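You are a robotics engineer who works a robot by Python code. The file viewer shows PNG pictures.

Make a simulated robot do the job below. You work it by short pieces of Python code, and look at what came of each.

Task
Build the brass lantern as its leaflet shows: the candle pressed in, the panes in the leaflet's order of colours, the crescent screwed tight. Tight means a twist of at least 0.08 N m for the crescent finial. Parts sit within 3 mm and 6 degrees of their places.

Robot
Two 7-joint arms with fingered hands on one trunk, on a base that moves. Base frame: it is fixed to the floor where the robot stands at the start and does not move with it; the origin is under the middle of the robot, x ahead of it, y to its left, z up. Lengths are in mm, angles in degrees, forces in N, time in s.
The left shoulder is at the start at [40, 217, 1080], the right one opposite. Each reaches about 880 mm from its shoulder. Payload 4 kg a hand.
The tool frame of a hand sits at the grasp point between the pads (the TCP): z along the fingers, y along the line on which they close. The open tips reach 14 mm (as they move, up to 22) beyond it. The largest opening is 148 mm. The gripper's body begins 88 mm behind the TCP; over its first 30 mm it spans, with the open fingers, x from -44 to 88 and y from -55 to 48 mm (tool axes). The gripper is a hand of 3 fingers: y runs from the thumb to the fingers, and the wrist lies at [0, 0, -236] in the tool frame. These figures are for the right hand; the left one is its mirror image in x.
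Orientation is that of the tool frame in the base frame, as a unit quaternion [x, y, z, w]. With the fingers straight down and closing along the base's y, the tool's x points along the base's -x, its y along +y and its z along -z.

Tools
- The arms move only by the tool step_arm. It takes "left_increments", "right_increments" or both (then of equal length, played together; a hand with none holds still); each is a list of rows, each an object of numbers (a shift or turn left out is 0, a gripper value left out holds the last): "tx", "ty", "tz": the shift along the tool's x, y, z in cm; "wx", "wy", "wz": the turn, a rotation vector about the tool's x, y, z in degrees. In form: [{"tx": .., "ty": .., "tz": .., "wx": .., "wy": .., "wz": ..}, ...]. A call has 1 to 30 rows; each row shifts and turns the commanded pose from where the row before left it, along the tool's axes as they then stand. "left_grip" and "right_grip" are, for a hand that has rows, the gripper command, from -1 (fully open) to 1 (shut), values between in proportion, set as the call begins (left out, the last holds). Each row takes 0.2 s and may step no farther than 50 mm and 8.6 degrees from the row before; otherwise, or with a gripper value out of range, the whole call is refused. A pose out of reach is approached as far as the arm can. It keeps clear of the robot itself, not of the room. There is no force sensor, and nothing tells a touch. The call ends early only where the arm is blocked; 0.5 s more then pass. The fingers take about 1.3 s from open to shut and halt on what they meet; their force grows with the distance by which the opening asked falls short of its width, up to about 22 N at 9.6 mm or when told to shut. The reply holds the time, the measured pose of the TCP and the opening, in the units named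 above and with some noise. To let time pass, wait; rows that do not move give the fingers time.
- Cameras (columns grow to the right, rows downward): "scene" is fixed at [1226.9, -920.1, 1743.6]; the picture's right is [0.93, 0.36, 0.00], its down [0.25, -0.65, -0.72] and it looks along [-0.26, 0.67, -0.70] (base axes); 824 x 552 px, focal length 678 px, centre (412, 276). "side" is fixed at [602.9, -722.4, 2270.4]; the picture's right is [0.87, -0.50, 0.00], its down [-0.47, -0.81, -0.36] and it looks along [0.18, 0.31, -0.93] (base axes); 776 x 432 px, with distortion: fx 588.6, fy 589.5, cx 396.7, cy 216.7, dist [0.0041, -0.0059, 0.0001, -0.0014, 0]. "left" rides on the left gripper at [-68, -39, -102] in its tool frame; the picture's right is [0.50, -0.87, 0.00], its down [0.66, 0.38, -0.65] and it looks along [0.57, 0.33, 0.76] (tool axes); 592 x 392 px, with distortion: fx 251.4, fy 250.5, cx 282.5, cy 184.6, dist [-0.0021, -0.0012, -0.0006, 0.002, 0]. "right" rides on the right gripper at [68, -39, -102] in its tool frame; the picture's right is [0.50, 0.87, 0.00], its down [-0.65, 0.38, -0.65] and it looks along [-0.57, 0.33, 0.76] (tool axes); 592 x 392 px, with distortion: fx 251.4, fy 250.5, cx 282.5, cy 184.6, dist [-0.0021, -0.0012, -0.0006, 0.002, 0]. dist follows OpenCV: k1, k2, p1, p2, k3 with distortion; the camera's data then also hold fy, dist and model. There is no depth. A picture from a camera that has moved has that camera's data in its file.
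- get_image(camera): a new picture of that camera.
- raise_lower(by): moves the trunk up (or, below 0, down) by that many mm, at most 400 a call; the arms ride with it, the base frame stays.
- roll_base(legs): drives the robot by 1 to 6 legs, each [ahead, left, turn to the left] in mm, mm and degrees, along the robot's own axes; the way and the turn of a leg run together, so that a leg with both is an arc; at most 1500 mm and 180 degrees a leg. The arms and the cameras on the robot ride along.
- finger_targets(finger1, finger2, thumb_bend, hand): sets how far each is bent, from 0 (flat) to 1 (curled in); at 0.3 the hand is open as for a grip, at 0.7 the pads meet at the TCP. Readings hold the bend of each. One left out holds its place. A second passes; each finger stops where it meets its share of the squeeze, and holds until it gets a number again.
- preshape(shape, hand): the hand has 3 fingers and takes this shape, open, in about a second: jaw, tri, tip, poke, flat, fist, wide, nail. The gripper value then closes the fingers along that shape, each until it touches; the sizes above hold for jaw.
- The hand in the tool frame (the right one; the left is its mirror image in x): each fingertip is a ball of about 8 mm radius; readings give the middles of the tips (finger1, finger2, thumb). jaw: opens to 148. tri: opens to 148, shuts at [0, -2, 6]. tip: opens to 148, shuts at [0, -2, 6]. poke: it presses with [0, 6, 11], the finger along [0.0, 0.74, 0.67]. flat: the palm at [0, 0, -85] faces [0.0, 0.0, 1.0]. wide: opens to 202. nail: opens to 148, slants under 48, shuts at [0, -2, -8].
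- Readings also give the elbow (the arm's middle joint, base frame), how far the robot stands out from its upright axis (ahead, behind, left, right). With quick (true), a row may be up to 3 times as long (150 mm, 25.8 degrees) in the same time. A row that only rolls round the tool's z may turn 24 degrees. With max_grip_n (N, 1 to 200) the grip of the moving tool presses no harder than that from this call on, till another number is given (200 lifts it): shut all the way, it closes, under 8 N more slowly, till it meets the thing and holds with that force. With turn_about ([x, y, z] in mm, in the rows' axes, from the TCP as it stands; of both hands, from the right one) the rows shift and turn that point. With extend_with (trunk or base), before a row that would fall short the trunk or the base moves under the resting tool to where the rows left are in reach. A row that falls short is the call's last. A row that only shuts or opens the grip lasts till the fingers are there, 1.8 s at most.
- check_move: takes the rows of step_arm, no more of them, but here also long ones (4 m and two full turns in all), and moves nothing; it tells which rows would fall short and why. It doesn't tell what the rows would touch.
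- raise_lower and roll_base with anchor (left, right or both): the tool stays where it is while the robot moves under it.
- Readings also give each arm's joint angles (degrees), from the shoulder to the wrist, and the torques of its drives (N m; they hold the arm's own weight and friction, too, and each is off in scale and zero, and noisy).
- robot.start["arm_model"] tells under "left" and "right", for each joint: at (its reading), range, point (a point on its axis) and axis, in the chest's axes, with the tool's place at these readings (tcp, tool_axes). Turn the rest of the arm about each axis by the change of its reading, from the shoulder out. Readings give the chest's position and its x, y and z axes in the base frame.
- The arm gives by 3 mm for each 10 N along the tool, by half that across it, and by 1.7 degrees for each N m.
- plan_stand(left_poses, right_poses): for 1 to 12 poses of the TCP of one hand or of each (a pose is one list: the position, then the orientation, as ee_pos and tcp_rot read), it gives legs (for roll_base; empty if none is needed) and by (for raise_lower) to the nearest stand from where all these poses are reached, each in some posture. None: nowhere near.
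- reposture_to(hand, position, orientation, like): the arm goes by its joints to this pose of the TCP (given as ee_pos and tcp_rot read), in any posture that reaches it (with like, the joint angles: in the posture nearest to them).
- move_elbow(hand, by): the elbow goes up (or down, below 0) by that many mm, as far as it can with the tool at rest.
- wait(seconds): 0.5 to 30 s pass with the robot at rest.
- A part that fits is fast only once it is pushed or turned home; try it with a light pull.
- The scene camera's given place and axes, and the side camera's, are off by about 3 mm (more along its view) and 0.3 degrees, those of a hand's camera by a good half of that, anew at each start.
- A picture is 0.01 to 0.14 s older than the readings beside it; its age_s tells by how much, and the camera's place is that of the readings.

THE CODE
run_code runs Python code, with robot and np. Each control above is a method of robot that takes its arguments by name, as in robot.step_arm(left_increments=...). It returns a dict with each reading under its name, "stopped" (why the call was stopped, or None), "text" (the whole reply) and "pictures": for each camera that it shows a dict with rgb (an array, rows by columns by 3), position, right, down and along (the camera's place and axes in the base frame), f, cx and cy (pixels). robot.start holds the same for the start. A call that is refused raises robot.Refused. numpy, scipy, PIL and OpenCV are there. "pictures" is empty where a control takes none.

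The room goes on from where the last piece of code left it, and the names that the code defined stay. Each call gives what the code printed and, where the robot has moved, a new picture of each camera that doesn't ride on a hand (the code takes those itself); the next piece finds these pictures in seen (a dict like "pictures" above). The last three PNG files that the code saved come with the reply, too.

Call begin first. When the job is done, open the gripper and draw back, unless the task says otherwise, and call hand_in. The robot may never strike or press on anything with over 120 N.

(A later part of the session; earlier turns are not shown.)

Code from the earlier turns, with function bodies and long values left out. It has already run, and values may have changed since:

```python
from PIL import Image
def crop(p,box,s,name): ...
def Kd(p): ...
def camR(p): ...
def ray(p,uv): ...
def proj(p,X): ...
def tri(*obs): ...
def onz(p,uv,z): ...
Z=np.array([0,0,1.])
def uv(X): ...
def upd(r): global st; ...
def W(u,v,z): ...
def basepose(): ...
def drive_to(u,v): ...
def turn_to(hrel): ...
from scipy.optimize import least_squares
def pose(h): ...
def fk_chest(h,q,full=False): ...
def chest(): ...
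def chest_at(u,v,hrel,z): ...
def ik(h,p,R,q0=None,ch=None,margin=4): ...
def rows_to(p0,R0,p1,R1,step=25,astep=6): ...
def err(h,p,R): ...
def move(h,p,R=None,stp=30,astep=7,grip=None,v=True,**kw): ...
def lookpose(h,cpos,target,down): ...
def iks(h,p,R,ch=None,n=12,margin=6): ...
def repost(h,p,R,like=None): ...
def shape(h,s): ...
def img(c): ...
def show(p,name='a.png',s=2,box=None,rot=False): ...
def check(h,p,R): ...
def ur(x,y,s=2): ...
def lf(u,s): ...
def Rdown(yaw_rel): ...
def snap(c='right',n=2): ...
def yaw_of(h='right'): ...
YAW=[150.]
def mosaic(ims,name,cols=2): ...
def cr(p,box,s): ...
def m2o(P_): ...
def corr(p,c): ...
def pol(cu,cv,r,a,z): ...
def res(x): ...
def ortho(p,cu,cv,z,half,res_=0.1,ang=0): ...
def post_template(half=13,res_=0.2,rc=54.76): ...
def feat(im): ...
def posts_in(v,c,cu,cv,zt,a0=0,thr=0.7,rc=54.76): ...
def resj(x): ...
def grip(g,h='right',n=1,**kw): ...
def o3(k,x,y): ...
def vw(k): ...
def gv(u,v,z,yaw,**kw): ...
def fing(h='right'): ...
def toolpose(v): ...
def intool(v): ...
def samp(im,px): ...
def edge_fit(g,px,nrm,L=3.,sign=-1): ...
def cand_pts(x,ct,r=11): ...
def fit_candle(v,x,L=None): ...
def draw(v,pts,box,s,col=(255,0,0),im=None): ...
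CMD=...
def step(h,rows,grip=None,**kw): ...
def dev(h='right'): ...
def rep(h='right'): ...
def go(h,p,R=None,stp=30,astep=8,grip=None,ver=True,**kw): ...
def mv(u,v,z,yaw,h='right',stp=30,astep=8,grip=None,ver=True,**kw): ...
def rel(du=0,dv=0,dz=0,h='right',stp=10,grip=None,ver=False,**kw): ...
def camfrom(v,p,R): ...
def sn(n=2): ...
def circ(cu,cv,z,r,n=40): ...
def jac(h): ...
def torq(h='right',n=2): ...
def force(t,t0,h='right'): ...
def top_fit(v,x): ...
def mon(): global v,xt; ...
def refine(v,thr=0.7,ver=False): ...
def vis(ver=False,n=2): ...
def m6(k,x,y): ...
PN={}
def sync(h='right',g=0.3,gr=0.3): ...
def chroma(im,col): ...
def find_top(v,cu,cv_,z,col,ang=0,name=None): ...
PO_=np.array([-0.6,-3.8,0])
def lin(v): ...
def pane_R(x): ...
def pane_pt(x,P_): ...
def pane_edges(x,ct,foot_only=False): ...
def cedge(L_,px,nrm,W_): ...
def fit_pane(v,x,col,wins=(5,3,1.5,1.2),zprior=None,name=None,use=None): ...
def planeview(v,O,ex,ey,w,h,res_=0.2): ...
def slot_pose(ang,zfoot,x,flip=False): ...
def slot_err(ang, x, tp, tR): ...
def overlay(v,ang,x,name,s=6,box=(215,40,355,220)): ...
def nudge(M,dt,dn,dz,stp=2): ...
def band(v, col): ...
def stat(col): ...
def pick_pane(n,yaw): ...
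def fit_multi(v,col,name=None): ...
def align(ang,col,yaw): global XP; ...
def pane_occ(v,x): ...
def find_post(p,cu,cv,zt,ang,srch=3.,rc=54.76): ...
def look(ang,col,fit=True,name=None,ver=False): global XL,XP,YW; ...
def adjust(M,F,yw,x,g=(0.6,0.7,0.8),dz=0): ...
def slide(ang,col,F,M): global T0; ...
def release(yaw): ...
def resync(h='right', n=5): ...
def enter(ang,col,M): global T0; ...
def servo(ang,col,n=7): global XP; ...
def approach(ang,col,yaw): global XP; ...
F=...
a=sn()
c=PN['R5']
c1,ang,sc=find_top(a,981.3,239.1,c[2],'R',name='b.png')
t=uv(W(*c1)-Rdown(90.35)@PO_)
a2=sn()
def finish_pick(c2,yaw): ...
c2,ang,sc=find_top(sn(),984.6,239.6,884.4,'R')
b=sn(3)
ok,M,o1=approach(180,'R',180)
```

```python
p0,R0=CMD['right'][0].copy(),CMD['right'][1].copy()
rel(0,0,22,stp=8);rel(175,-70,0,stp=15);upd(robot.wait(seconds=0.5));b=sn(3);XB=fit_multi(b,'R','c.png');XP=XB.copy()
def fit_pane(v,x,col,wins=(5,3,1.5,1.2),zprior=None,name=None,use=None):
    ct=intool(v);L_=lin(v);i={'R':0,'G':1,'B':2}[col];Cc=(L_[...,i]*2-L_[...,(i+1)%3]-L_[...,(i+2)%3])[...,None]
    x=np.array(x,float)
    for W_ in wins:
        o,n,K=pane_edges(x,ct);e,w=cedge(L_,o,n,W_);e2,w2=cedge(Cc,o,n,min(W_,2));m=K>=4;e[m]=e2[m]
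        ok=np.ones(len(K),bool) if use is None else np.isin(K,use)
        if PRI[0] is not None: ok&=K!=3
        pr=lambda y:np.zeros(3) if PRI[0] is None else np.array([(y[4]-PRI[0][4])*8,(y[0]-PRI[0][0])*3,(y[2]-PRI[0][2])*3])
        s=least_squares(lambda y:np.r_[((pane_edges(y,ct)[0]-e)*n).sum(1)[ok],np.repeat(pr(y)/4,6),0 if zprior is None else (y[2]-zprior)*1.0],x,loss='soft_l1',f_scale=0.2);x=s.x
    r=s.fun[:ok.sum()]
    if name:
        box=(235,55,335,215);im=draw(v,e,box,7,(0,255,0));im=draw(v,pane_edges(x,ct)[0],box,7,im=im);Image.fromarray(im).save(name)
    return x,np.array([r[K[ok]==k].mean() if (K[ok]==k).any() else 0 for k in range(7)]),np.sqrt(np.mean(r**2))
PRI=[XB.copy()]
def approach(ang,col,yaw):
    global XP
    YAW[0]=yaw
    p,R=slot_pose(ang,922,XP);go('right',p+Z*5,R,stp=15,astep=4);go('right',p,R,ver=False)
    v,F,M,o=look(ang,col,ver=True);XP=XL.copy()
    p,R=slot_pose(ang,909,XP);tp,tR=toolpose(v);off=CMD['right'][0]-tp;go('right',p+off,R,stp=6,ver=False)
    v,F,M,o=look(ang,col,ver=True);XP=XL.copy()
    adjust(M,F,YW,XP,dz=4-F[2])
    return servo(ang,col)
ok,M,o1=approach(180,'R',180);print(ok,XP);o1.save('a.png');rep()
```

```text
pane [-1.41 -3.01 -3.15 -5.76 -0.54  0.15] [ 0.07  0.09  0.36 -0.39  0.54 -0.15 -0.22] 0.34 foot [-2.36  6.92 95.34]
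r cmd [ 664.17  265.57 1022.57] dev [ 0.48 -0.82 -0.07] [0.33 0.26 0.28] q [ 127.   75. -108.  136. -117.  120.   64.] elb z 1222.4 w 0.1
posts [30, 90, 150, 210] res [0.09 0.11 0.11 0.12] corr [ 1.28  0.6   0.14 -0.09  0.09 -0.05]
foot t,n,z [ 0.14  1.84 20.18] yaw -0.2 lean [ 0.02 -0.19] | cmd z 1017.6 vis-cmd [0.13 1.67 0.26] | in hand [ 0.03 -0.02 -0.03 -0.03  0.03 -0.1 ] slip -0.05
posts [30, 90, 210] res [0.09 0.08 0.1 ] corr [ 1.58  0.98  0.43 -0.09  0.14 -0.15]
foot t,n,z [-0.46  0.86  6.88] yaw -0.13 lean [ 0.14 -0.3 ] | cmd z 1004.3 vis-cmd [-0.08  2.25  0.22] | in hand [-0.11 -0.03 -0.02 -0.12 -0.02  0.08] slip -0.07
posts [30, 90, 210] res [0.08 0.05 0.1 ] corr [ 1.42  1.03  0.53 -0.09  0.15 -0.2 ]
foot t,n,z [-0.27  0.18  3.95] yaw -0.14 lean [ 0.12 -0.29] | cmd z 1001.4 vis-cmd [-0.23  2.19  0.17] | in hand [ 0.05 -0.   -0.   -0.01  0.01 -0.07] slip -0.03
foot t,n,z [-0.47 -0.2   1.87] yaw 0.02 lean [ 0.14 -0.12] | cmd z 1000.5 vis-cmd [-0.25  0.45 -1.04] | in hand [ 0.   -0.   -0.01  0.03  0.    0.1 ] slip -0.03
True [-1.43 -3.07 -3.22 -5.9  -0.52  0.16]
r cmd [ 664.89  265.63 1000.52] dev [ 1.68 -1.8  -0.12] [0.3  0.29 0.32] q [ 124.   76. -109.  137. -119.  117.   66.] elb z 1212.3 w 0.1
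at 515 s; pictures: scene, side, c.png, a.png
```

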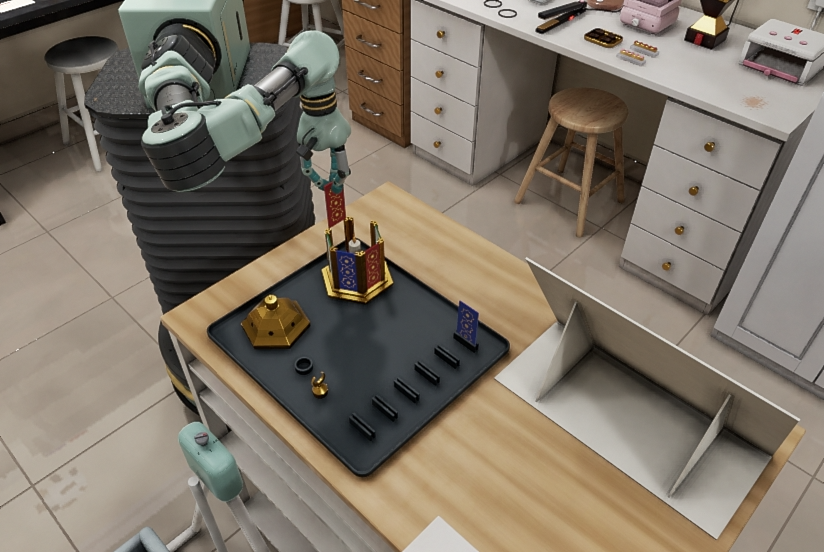

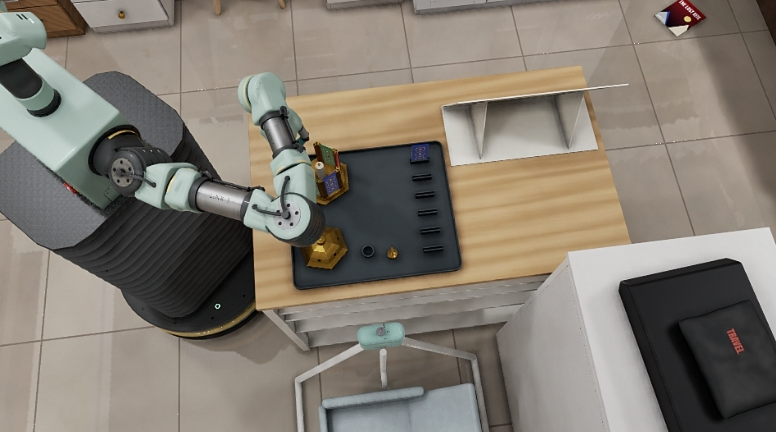

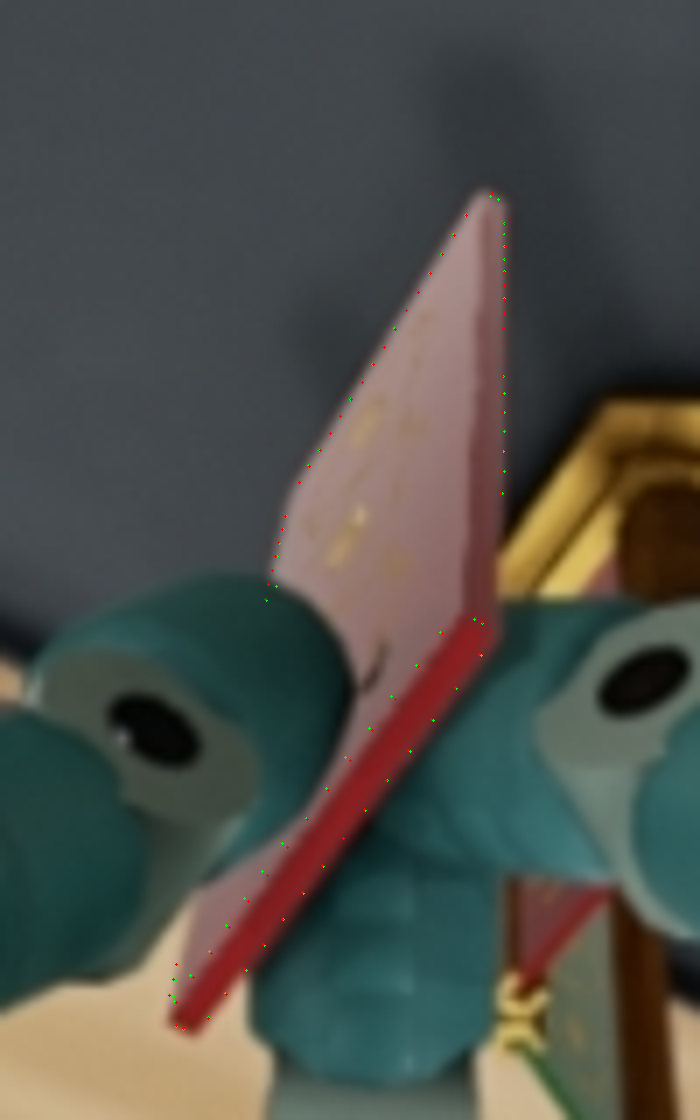

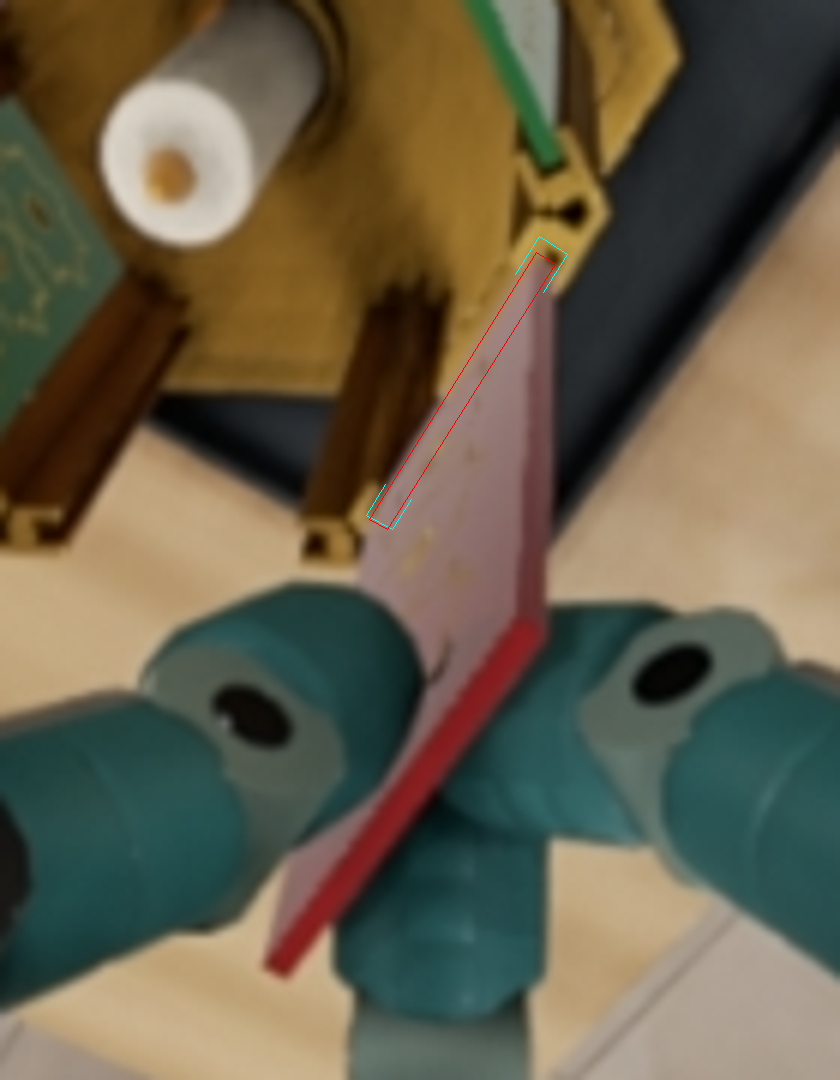

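```python
nudge(M,0.25,0.1,0)
ok,F,M=enter(180,'R',M);print(ok)
if ok and slide(180,'R',F,M):release(180)
```

```text
foot t,n,z [ 0.14  0.27 -4.28] yaw -0.04 lean [ 0.1  -0.15] | cmd z 993.5 vis-cmd [ 0.08  0.78 -0.19] | in hand [0. 0. 0. 0. 0. 0.] slip -0.09
F [-0.1   0.12 -0.3 ]
True
seat at cmd z 895.9
foot t,n,z [  0.23   0.32 -17.05] yaw -0.05 lean [ 0.13 -0.17] | cmd z 980.9 vis-cmd [ 0.19  0.82 -0.36] | in hand [0. 0. 0. 0. 0. 0.] slip -0.07
   at mouth [0.25 0.29] F [-0.07  0.05 -0.19]
foot t,n,z [  0.91   0.43 -41.31] yaw 0.16 lean [ 0.15 -0.28] | cmd z 955.9 vis-cmd [1.   0.97 0.39] | in hand [0. 0. 0. 0. 0. 0.] slip -0.05
   at mouth [0.97 0.31] F [ 0.36  0.31 -0.42]
foot t,n,z [ -0.74  -1.19 -74.49] yaw 0.25 lean [-0.41  1.43] | cmd z 925.9 vis-cmd [-0.7   1.16 -2.84] | in hand [0. 0. 0. 0. 0. 0.] slip -0.15
   at mouth [-1.05 -0.11] F [ 0.03  0.91 -0.89]
foot t,n,z [ -0.24   0.43 -93.71] yaw 0.09 lean [0.14 0.04] | cmd z 904.9 vis-cmd [-0.17  1.37 -1.02] | in hand [0. 0. 0. 0. 0. 0.] slip -0.12
   at mouth [-0.11  0.46] F [ 0.47  1.73 -1.97]
cmd z 898.9 dev [ 1.1  -1.37  0.19] F [0.01 0.24 0.15] slip -0.02 w 0.1 [(30, [1.8, 0.3]), (150, [0.9, 0.4])]
cmd z 896.9 dev [-1.2  -1.6  -0.11] F [-0.1  -0.04  0.54] slip -0.16 w 0.1 [(30, [1.3, -0.4]), (150, [1.0, -0.2])]
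cmd z 895.6 dev [ 0.09 -1.81 -0.61] F [0.13 0.39 1.4 ] slip -0.19 w 0.1 [(30, [1.9, 0.2]), (150, [1.2, 0.4])]
cmd z 894.6 dev [-0.19 -1.93  0.19] F [0.75 1.29 3.39] slip -0.13 w 0.2 [(30, [1.6, -0.6]), (150, [1.8, -0.3])]
stopped at -1.3
w 17.8 [[14.0, 8.7, 6.0], [-14.9, 8.3, 5.4], [0.0, -16.3, 6.2]] [0.66, 0.66, 0.65] at [665.11 263.42 894.6 ]
r cmd [714.85 267.08 965.  ] dev [ 0.1  -2.65  0.1 ] [ 0.13  0.19 -0.06] q [ 119.   78. -114.  124. -118.  110.   56.] elb z 1192.5 w 52.5
posts [90, 150, 270, 330] res [0.02 0.03 0.05 0.05] corr [ 1.08  0.05  0.02  0.02  0.05 -0.  ]
[-1.05 -0.6  -0.01]
at 546 s; pictures: scene, side, c.png, a.png, b.png
```

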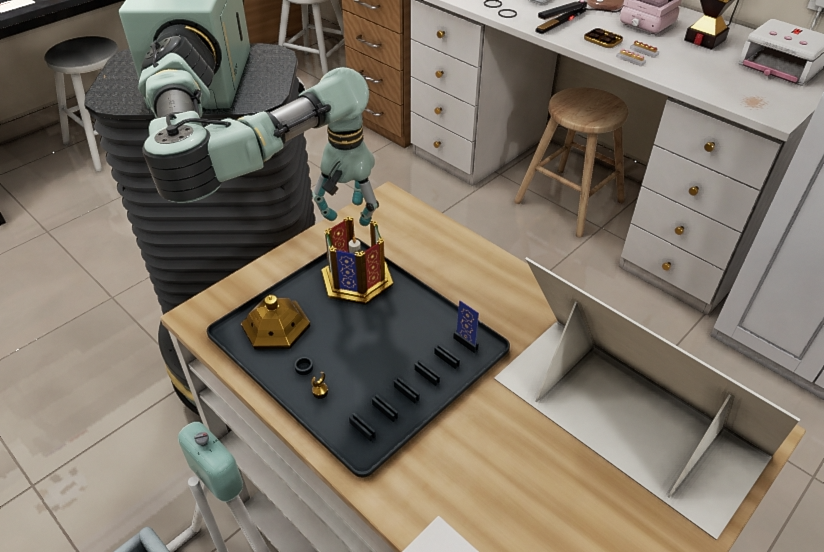

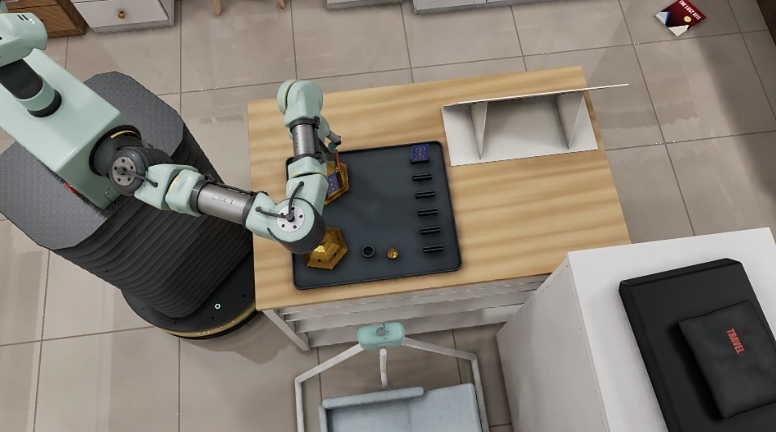

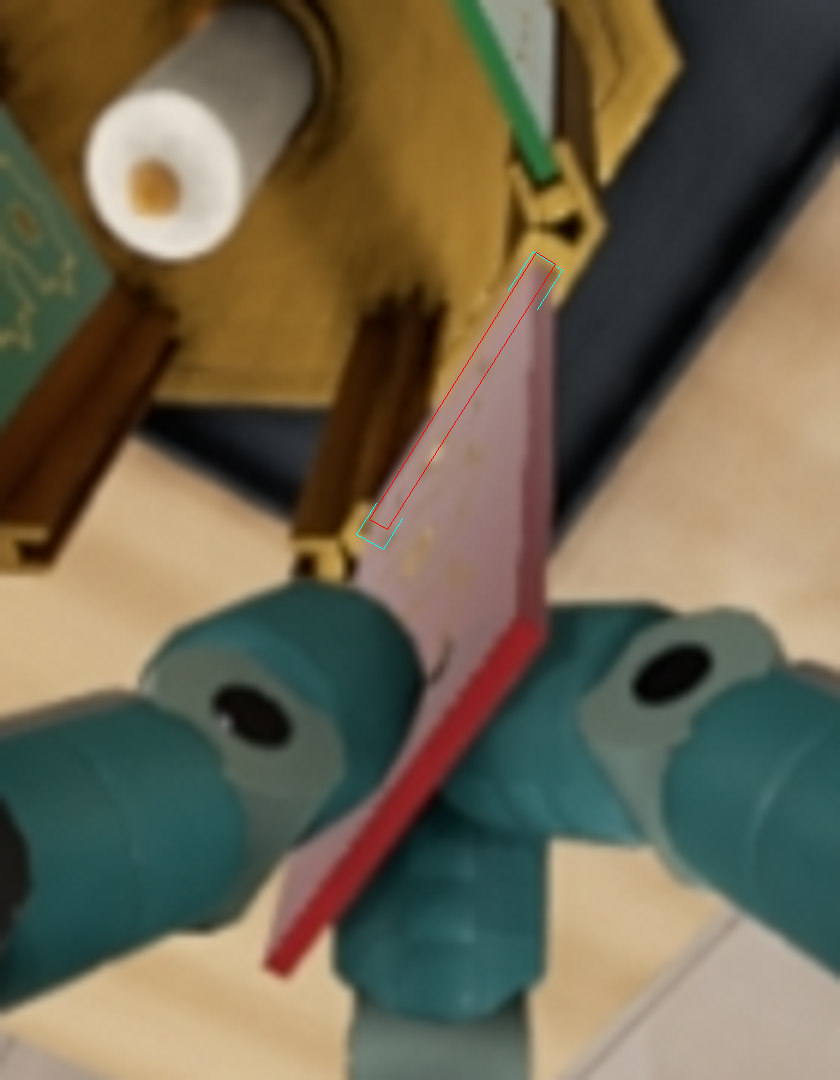

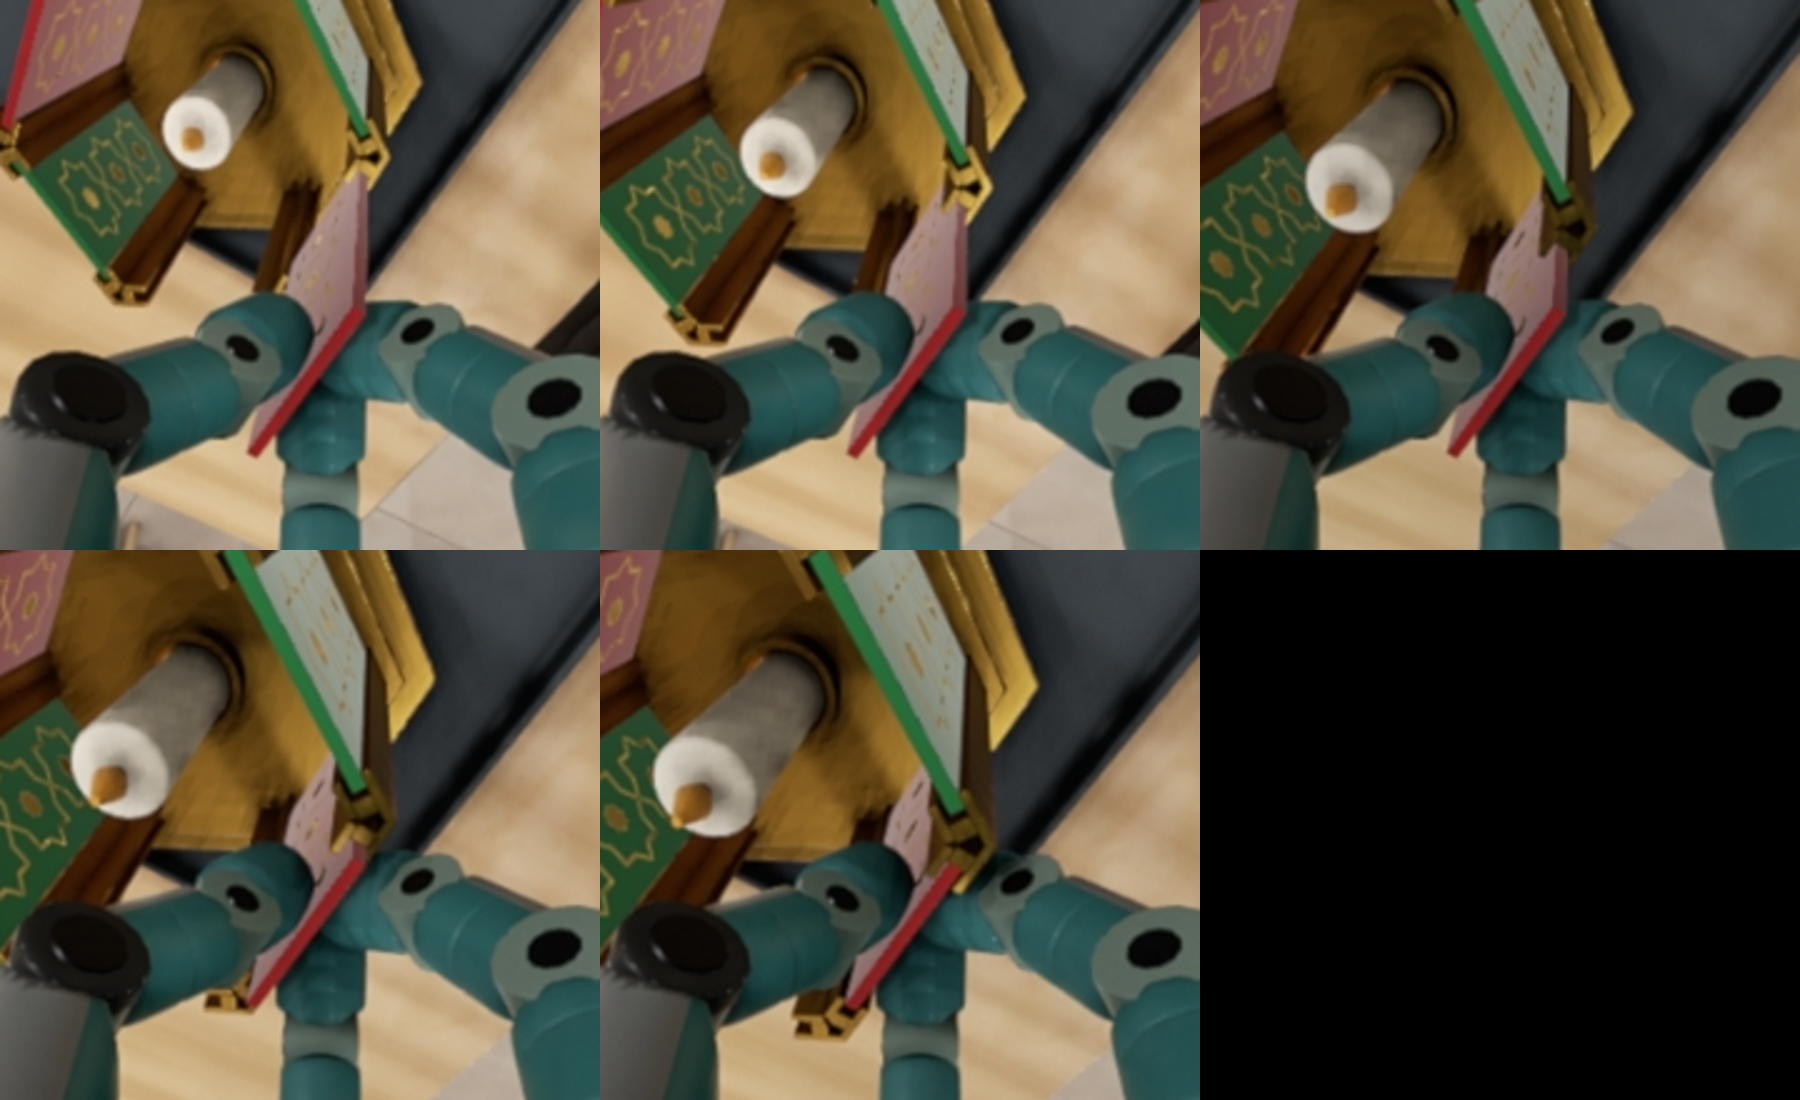

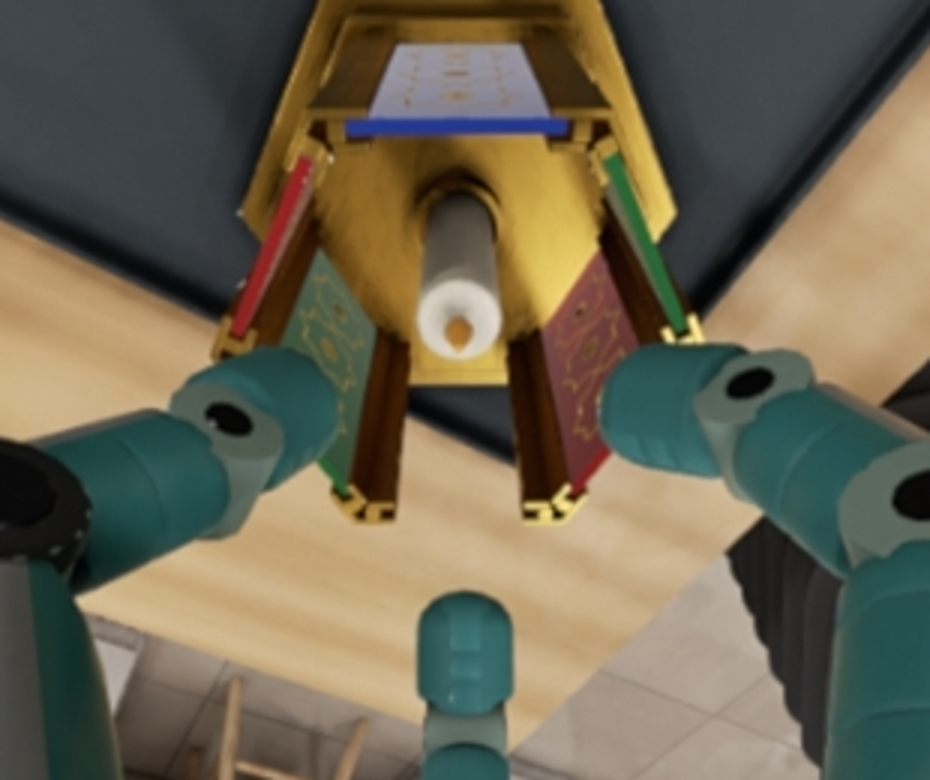

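```python
PRI[0]=None
PN['B6'][1]-=2.7
mv(860,260,1000,110,grip=0.6);sync()
a=pick_pane('B6',90.35)
rel(-50,-10,100,stp=20)
mv(860,160,1020,120);sync();upd(robot.wait(seconds=1));b=sn(3)
XP=fit_multi(b,'B','c.png');PRI[0]=XP.copy()
ok,M,o1=approach(120,'B',120);print(ok,XP);o1.save('a.png');rep()
```

```text
r cmd [ 860.  260. 1000.] dev [ 1.09 -2.24 -0.8 ] [ 0.32  0.13 -0.24] q [ 117.   71. -111.   89. -120.  116.   95.] elb z 1210.7 w 28.3
r cmd [953.74 294.82 985.  ] dev [-0.69 -0.58  1.1 ] [-0.22 -0.05  0.01] q [ 107.   55. -109.   56. -116.  111.   98.] elb z 1210.1 w 28.3
r cmd [983.74 294.82 925.  ] dev [ 0.43 -0.08 -0.2 ] [-0.2  -0.16  0.12] q [  97.   50. -106.   41. -112.  104.   92.] elb z 1178.4 w 28.3
top [984.55 292.62 884.76] 0.04 0.56
top [983.94 292.23 884.76] -0.33 0.56
r cmd [983.32 296.03 881.  ] dev [-0.63 -2.14  0.4 ] [0.09 0.14 0.12] q [  91.   50. -104.   40. -110.   99.   94.] elb z 1152.2 w 28.3
w 1.4 [[6.5, 4.6, 5.2], [-6.1, 4.3, 6.3], [0.3, -9.1, 5.4]] [0.7, 0.7, 0.7] at [982.69 293.89 881.4 ]
w 1.4 [[6.8, 4.3, 5.2], [-6.3, 4.3, 5.2], [0.0, -10.1, 6.1]] [0.7, 0.7, 0.7] at [982.36 295.92 913.8 ]
r cmd [ 860.  160. 1020.] dev [-1.5  -1.81  0.1 ] [-0.05  0.1   0.08] q [ 129.   82. -116.   91. -131.  130.   67.] elb z 1192.7 w 1.3
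pane [-3.51 -3.48 -3.17 -3.41 -0.75  0.26] [ 0.07  0.13  0.33 -0.7   0.3  -0.12 -0.33] 0.31 foot [-4.83  2.4  95.65]
r cmd [ 686.06  309.66 1022.68] dev [-0.24 -0.38 -0.98] [ 0.41 -0.03 -0.02] q [ 122.   66. -107.  124. -114.  118.  122.] elb z 1236.5 w 1.3
posts [90, 150, 330] res [0.16 0.13 0.05] corr [2.36 1.07 1.07 0.   0.05 0.05]
foot t,n,z [ 0.1   3.09 19.65] yaw 0.11 lean [-0.11 -0.24] | cmd z 1017.7 vis-cmd [-0.05  2.89 -0.28] | in hand [ 0.04 -0.05 -0.03 -0.08  0.03  0.1 ] slip 0.09
posts [30, 150, 330] res [0.08 0.06 0.08] corr [ 2.15  1.1  -0.38 -0.02  0.04  0.1 ]
foot t,n,z [ 0.66 -0.31  8.07] yaw -0.15 lean [-0.04 -0.27] | cmd z 1004.9 vis-cmd [0.6  2.31 0.9 ] | in hand [-0.02  0.02 -0.01 -0.06 -0.02 -0.2 ] slip 0.03
posts [30, 150, 330] res [0.04 0.02 0.04] corr [ 1.51  1.81 -0.34 -0.05  0.06 -0.02]
foot t,n,z [-0.7  -0.33  4.5 ] yaw -0.14 lean [ 0.06 -0.21] | cmd z 1000.8 vis-cmd [-0.25  2.13  1.38] | in hand [-0.01 -0.01 -0.01 -0.01 -0.    0.  ] slip 0.05
foot t,n,z [-0.14 -0.27  2.77] yaw -0.07 lean [-0.01 -0.15] | cmd z 1000.8 vis-cmd [-0.01  0.54 -0.31] | in hand [ 0.    0.02 -0.    0.01  0.01 -0.01] slip -0.0
foot t,n,z [-0.02 -0.25  2.86] yaw -0.14 lean [ 0.01 -0.13] | cmd z 999.8 vis-cmd [0.11 0.59 0.78] | in hand [ 0.02 -0.01  0.01 -0.01 -0.   -0.03] slip 0.09
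foot t,n,z [0.18 0.12 1.78] yaw -0.13 lean [ 0.04 -0.16] | cmd z 998.8 vis-cmd [0.34 0.93 0.7 ] | in hand [-0.01  0.01  0.    0.   -0.    0.05] slip 0.02
True [-3.49 -3.51 -3.21 -3.55 -0.74  0.16]
r cmd [686.67 308.92 998.81] dev [1.34 0.33 0.49] [ 0.11 -0.28 -0.11] q [ 118.   67. -108.  125. -115.  115.  124.] elb z 1225.2 w 1.3
at 577 s; pictures: scene, side, c.png, a.png
```

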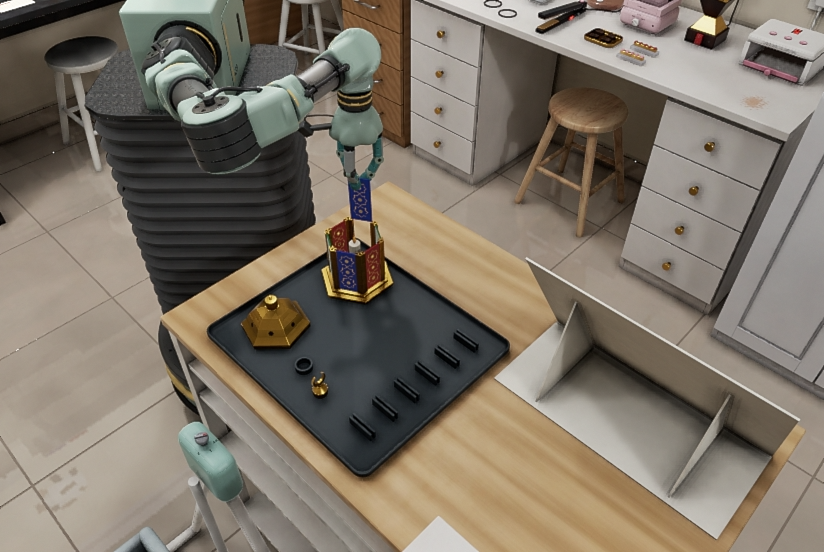

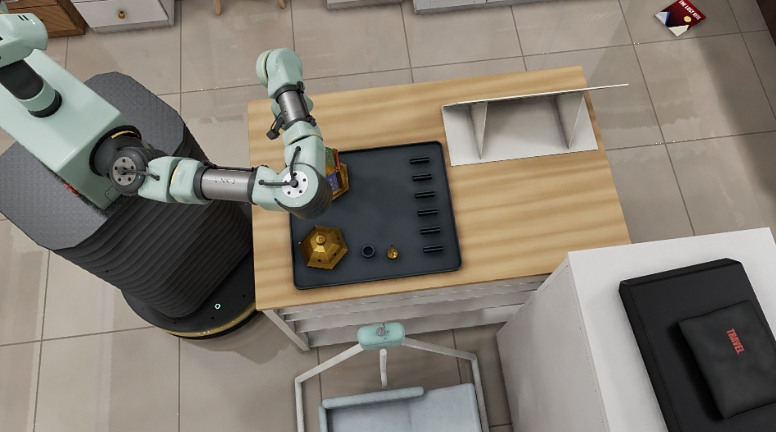

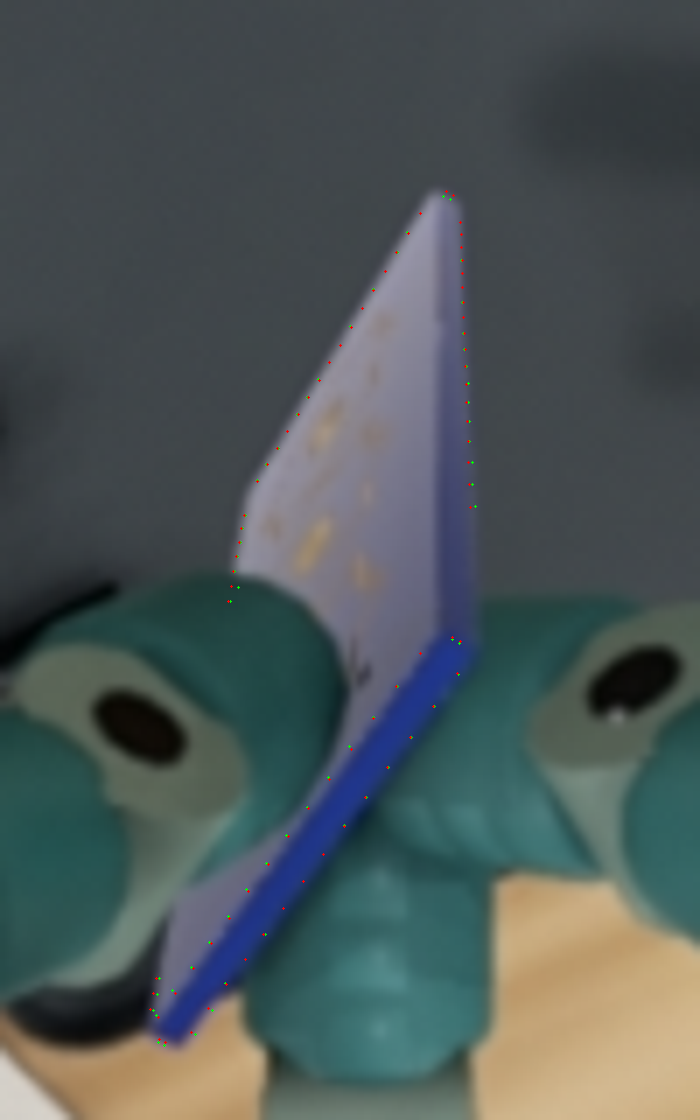

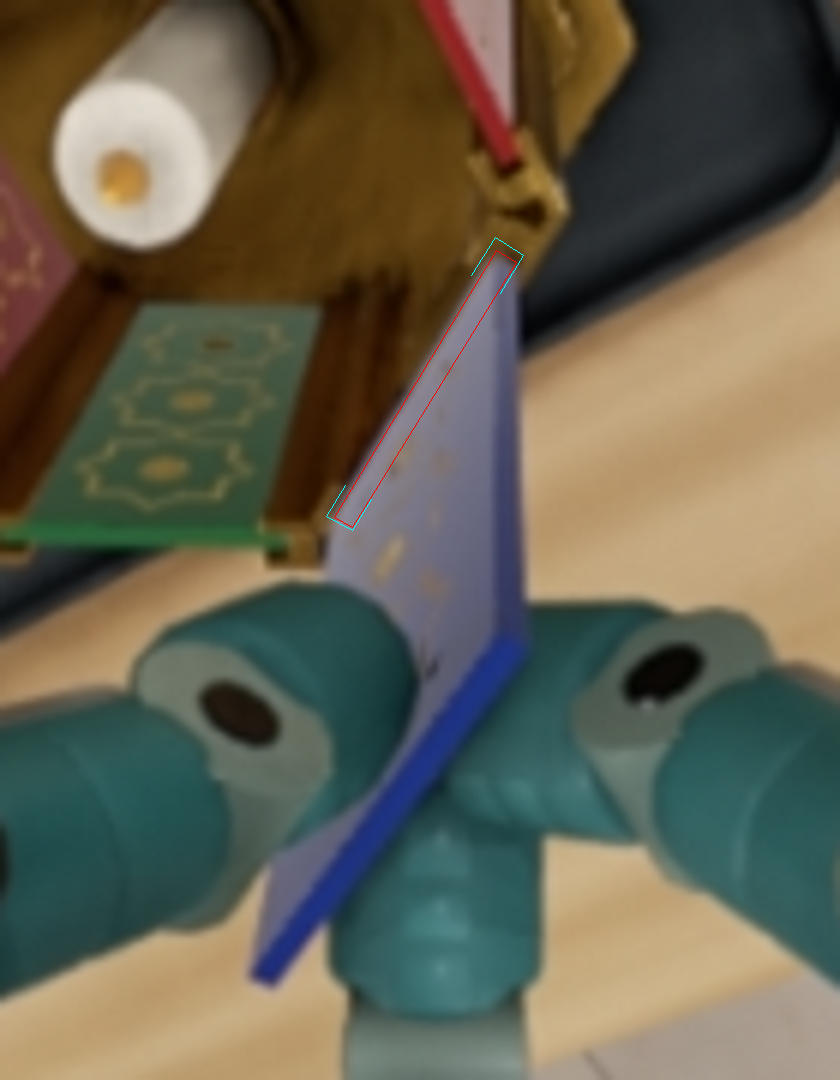

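```python
ok,F,M=enter(120,'B',M);print(ok)
if ok and slide(120,'B',F,M):release(150)
```

```text
foot t,n,z [ 0.16  0.06 -6.02] yaw -0.11 lean [ 0.01 -0.17] | cmd z 991.8 vis-cmd [ 0.3   0.87 -0.1 ] | in hand [0. 0. 0. 0. 0. 0.] slip 0.06
F [ 0.24 -0.5  -0.92]
True
seat at cmd z 896.0
foot t,n,z [  0.07   0.43 -16.33] yaw -0.11 lean [ 0.09 -0.21] | cmd z 981.0 vis-cmd [0.28 1.19 0.37] | in hand [0. 0. 0. 0. 0. 0.] slip 0.04
   at mouth [0.08 0.39] F [ 0.07 -0.07 -0.22]
foot t,n,z [  0.76   0.47 -41.68] yaw -0.17 lean [ 0.03 -0.17] | cmd z 956.0 vis-cmd [0.96 1.46 0.02] | in hand [0. 0. 0. 0. 0. 0.] slip 0.08
   at mouth [0.77 0.4 ] F [-0.03  0.14 -0.49]
foot t,n,z [  1.72  -0.4  -71.43] yaw -0.31 lean [ 0.16 -0.24] | cmd z 926.0 vis-cmd [2.44 0.71 0.27] | in hand [0. 0. 0. 0. 0. 0.] slip 0.08
   at mouth [ 1.84 -0.57] F [-0.03  0.57 -0.87]
foot t,n,z [ -0.01  -1.16 -94.49] yaw 0.07 lean [ 0.09 -0.37] | cmd z 905.0 vis-cmd [ 1.12 -0.44 -1.78] | in hand [0. 0. 0. 0. 0. 0.] slip -0.01
   at mouth [ 0.08 -1.51] F [ 0.58  1.18 -0.1 ]
cmd z 899.0 dev [-0.28 -2.01 -0.53] F [-0.58 -0.35 -0.11] slip 0.22 w 1.3 [(270, [2.6, 0.4]), (330, [2.5, 0.3])]
cmd z 897.0 dev [-0.22 -2.41 -0.33] F [-0.58 -0.46  1.12] slip 0.02 w 1.3 [(270, [2.5, 0.4]), (330, [2.4, 0.3])]
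cmd z 895.7 dev [-0.26 -2.32  0.77] F [-0.71 -0.15  2.21] slip -0.23 w 1.3 [(270, [1.9, 0.6]), (330, [1.1, 0.3])]
stopped at -0.3
w 17.6 [[14.2, 9.4, 6.9], [-14.1, 9.4, 5.7], [-0.5, -16.9, 6.1]] [0.65, 0.66, 0.66] at [687.05 307.42 896.3 ]
r cmd [714.85 267.08 965.  ] dev [-0.43 -2.44 -1.3 ] [ 0.25  0.07 -0.08] q [ 116.   78. -111.  125. -119.  111.   86.] elb z 1192.9 w 51.4
posts [90, 210, 330] res [0.02 0.02 0.03] corr [ 1.51 -0.54  0.48  0.01  0.05 -0.01]
[-1.63 -0.11 -0.73]
at 604 s; pictures: scene, side, c.png, a.png, b.png
```

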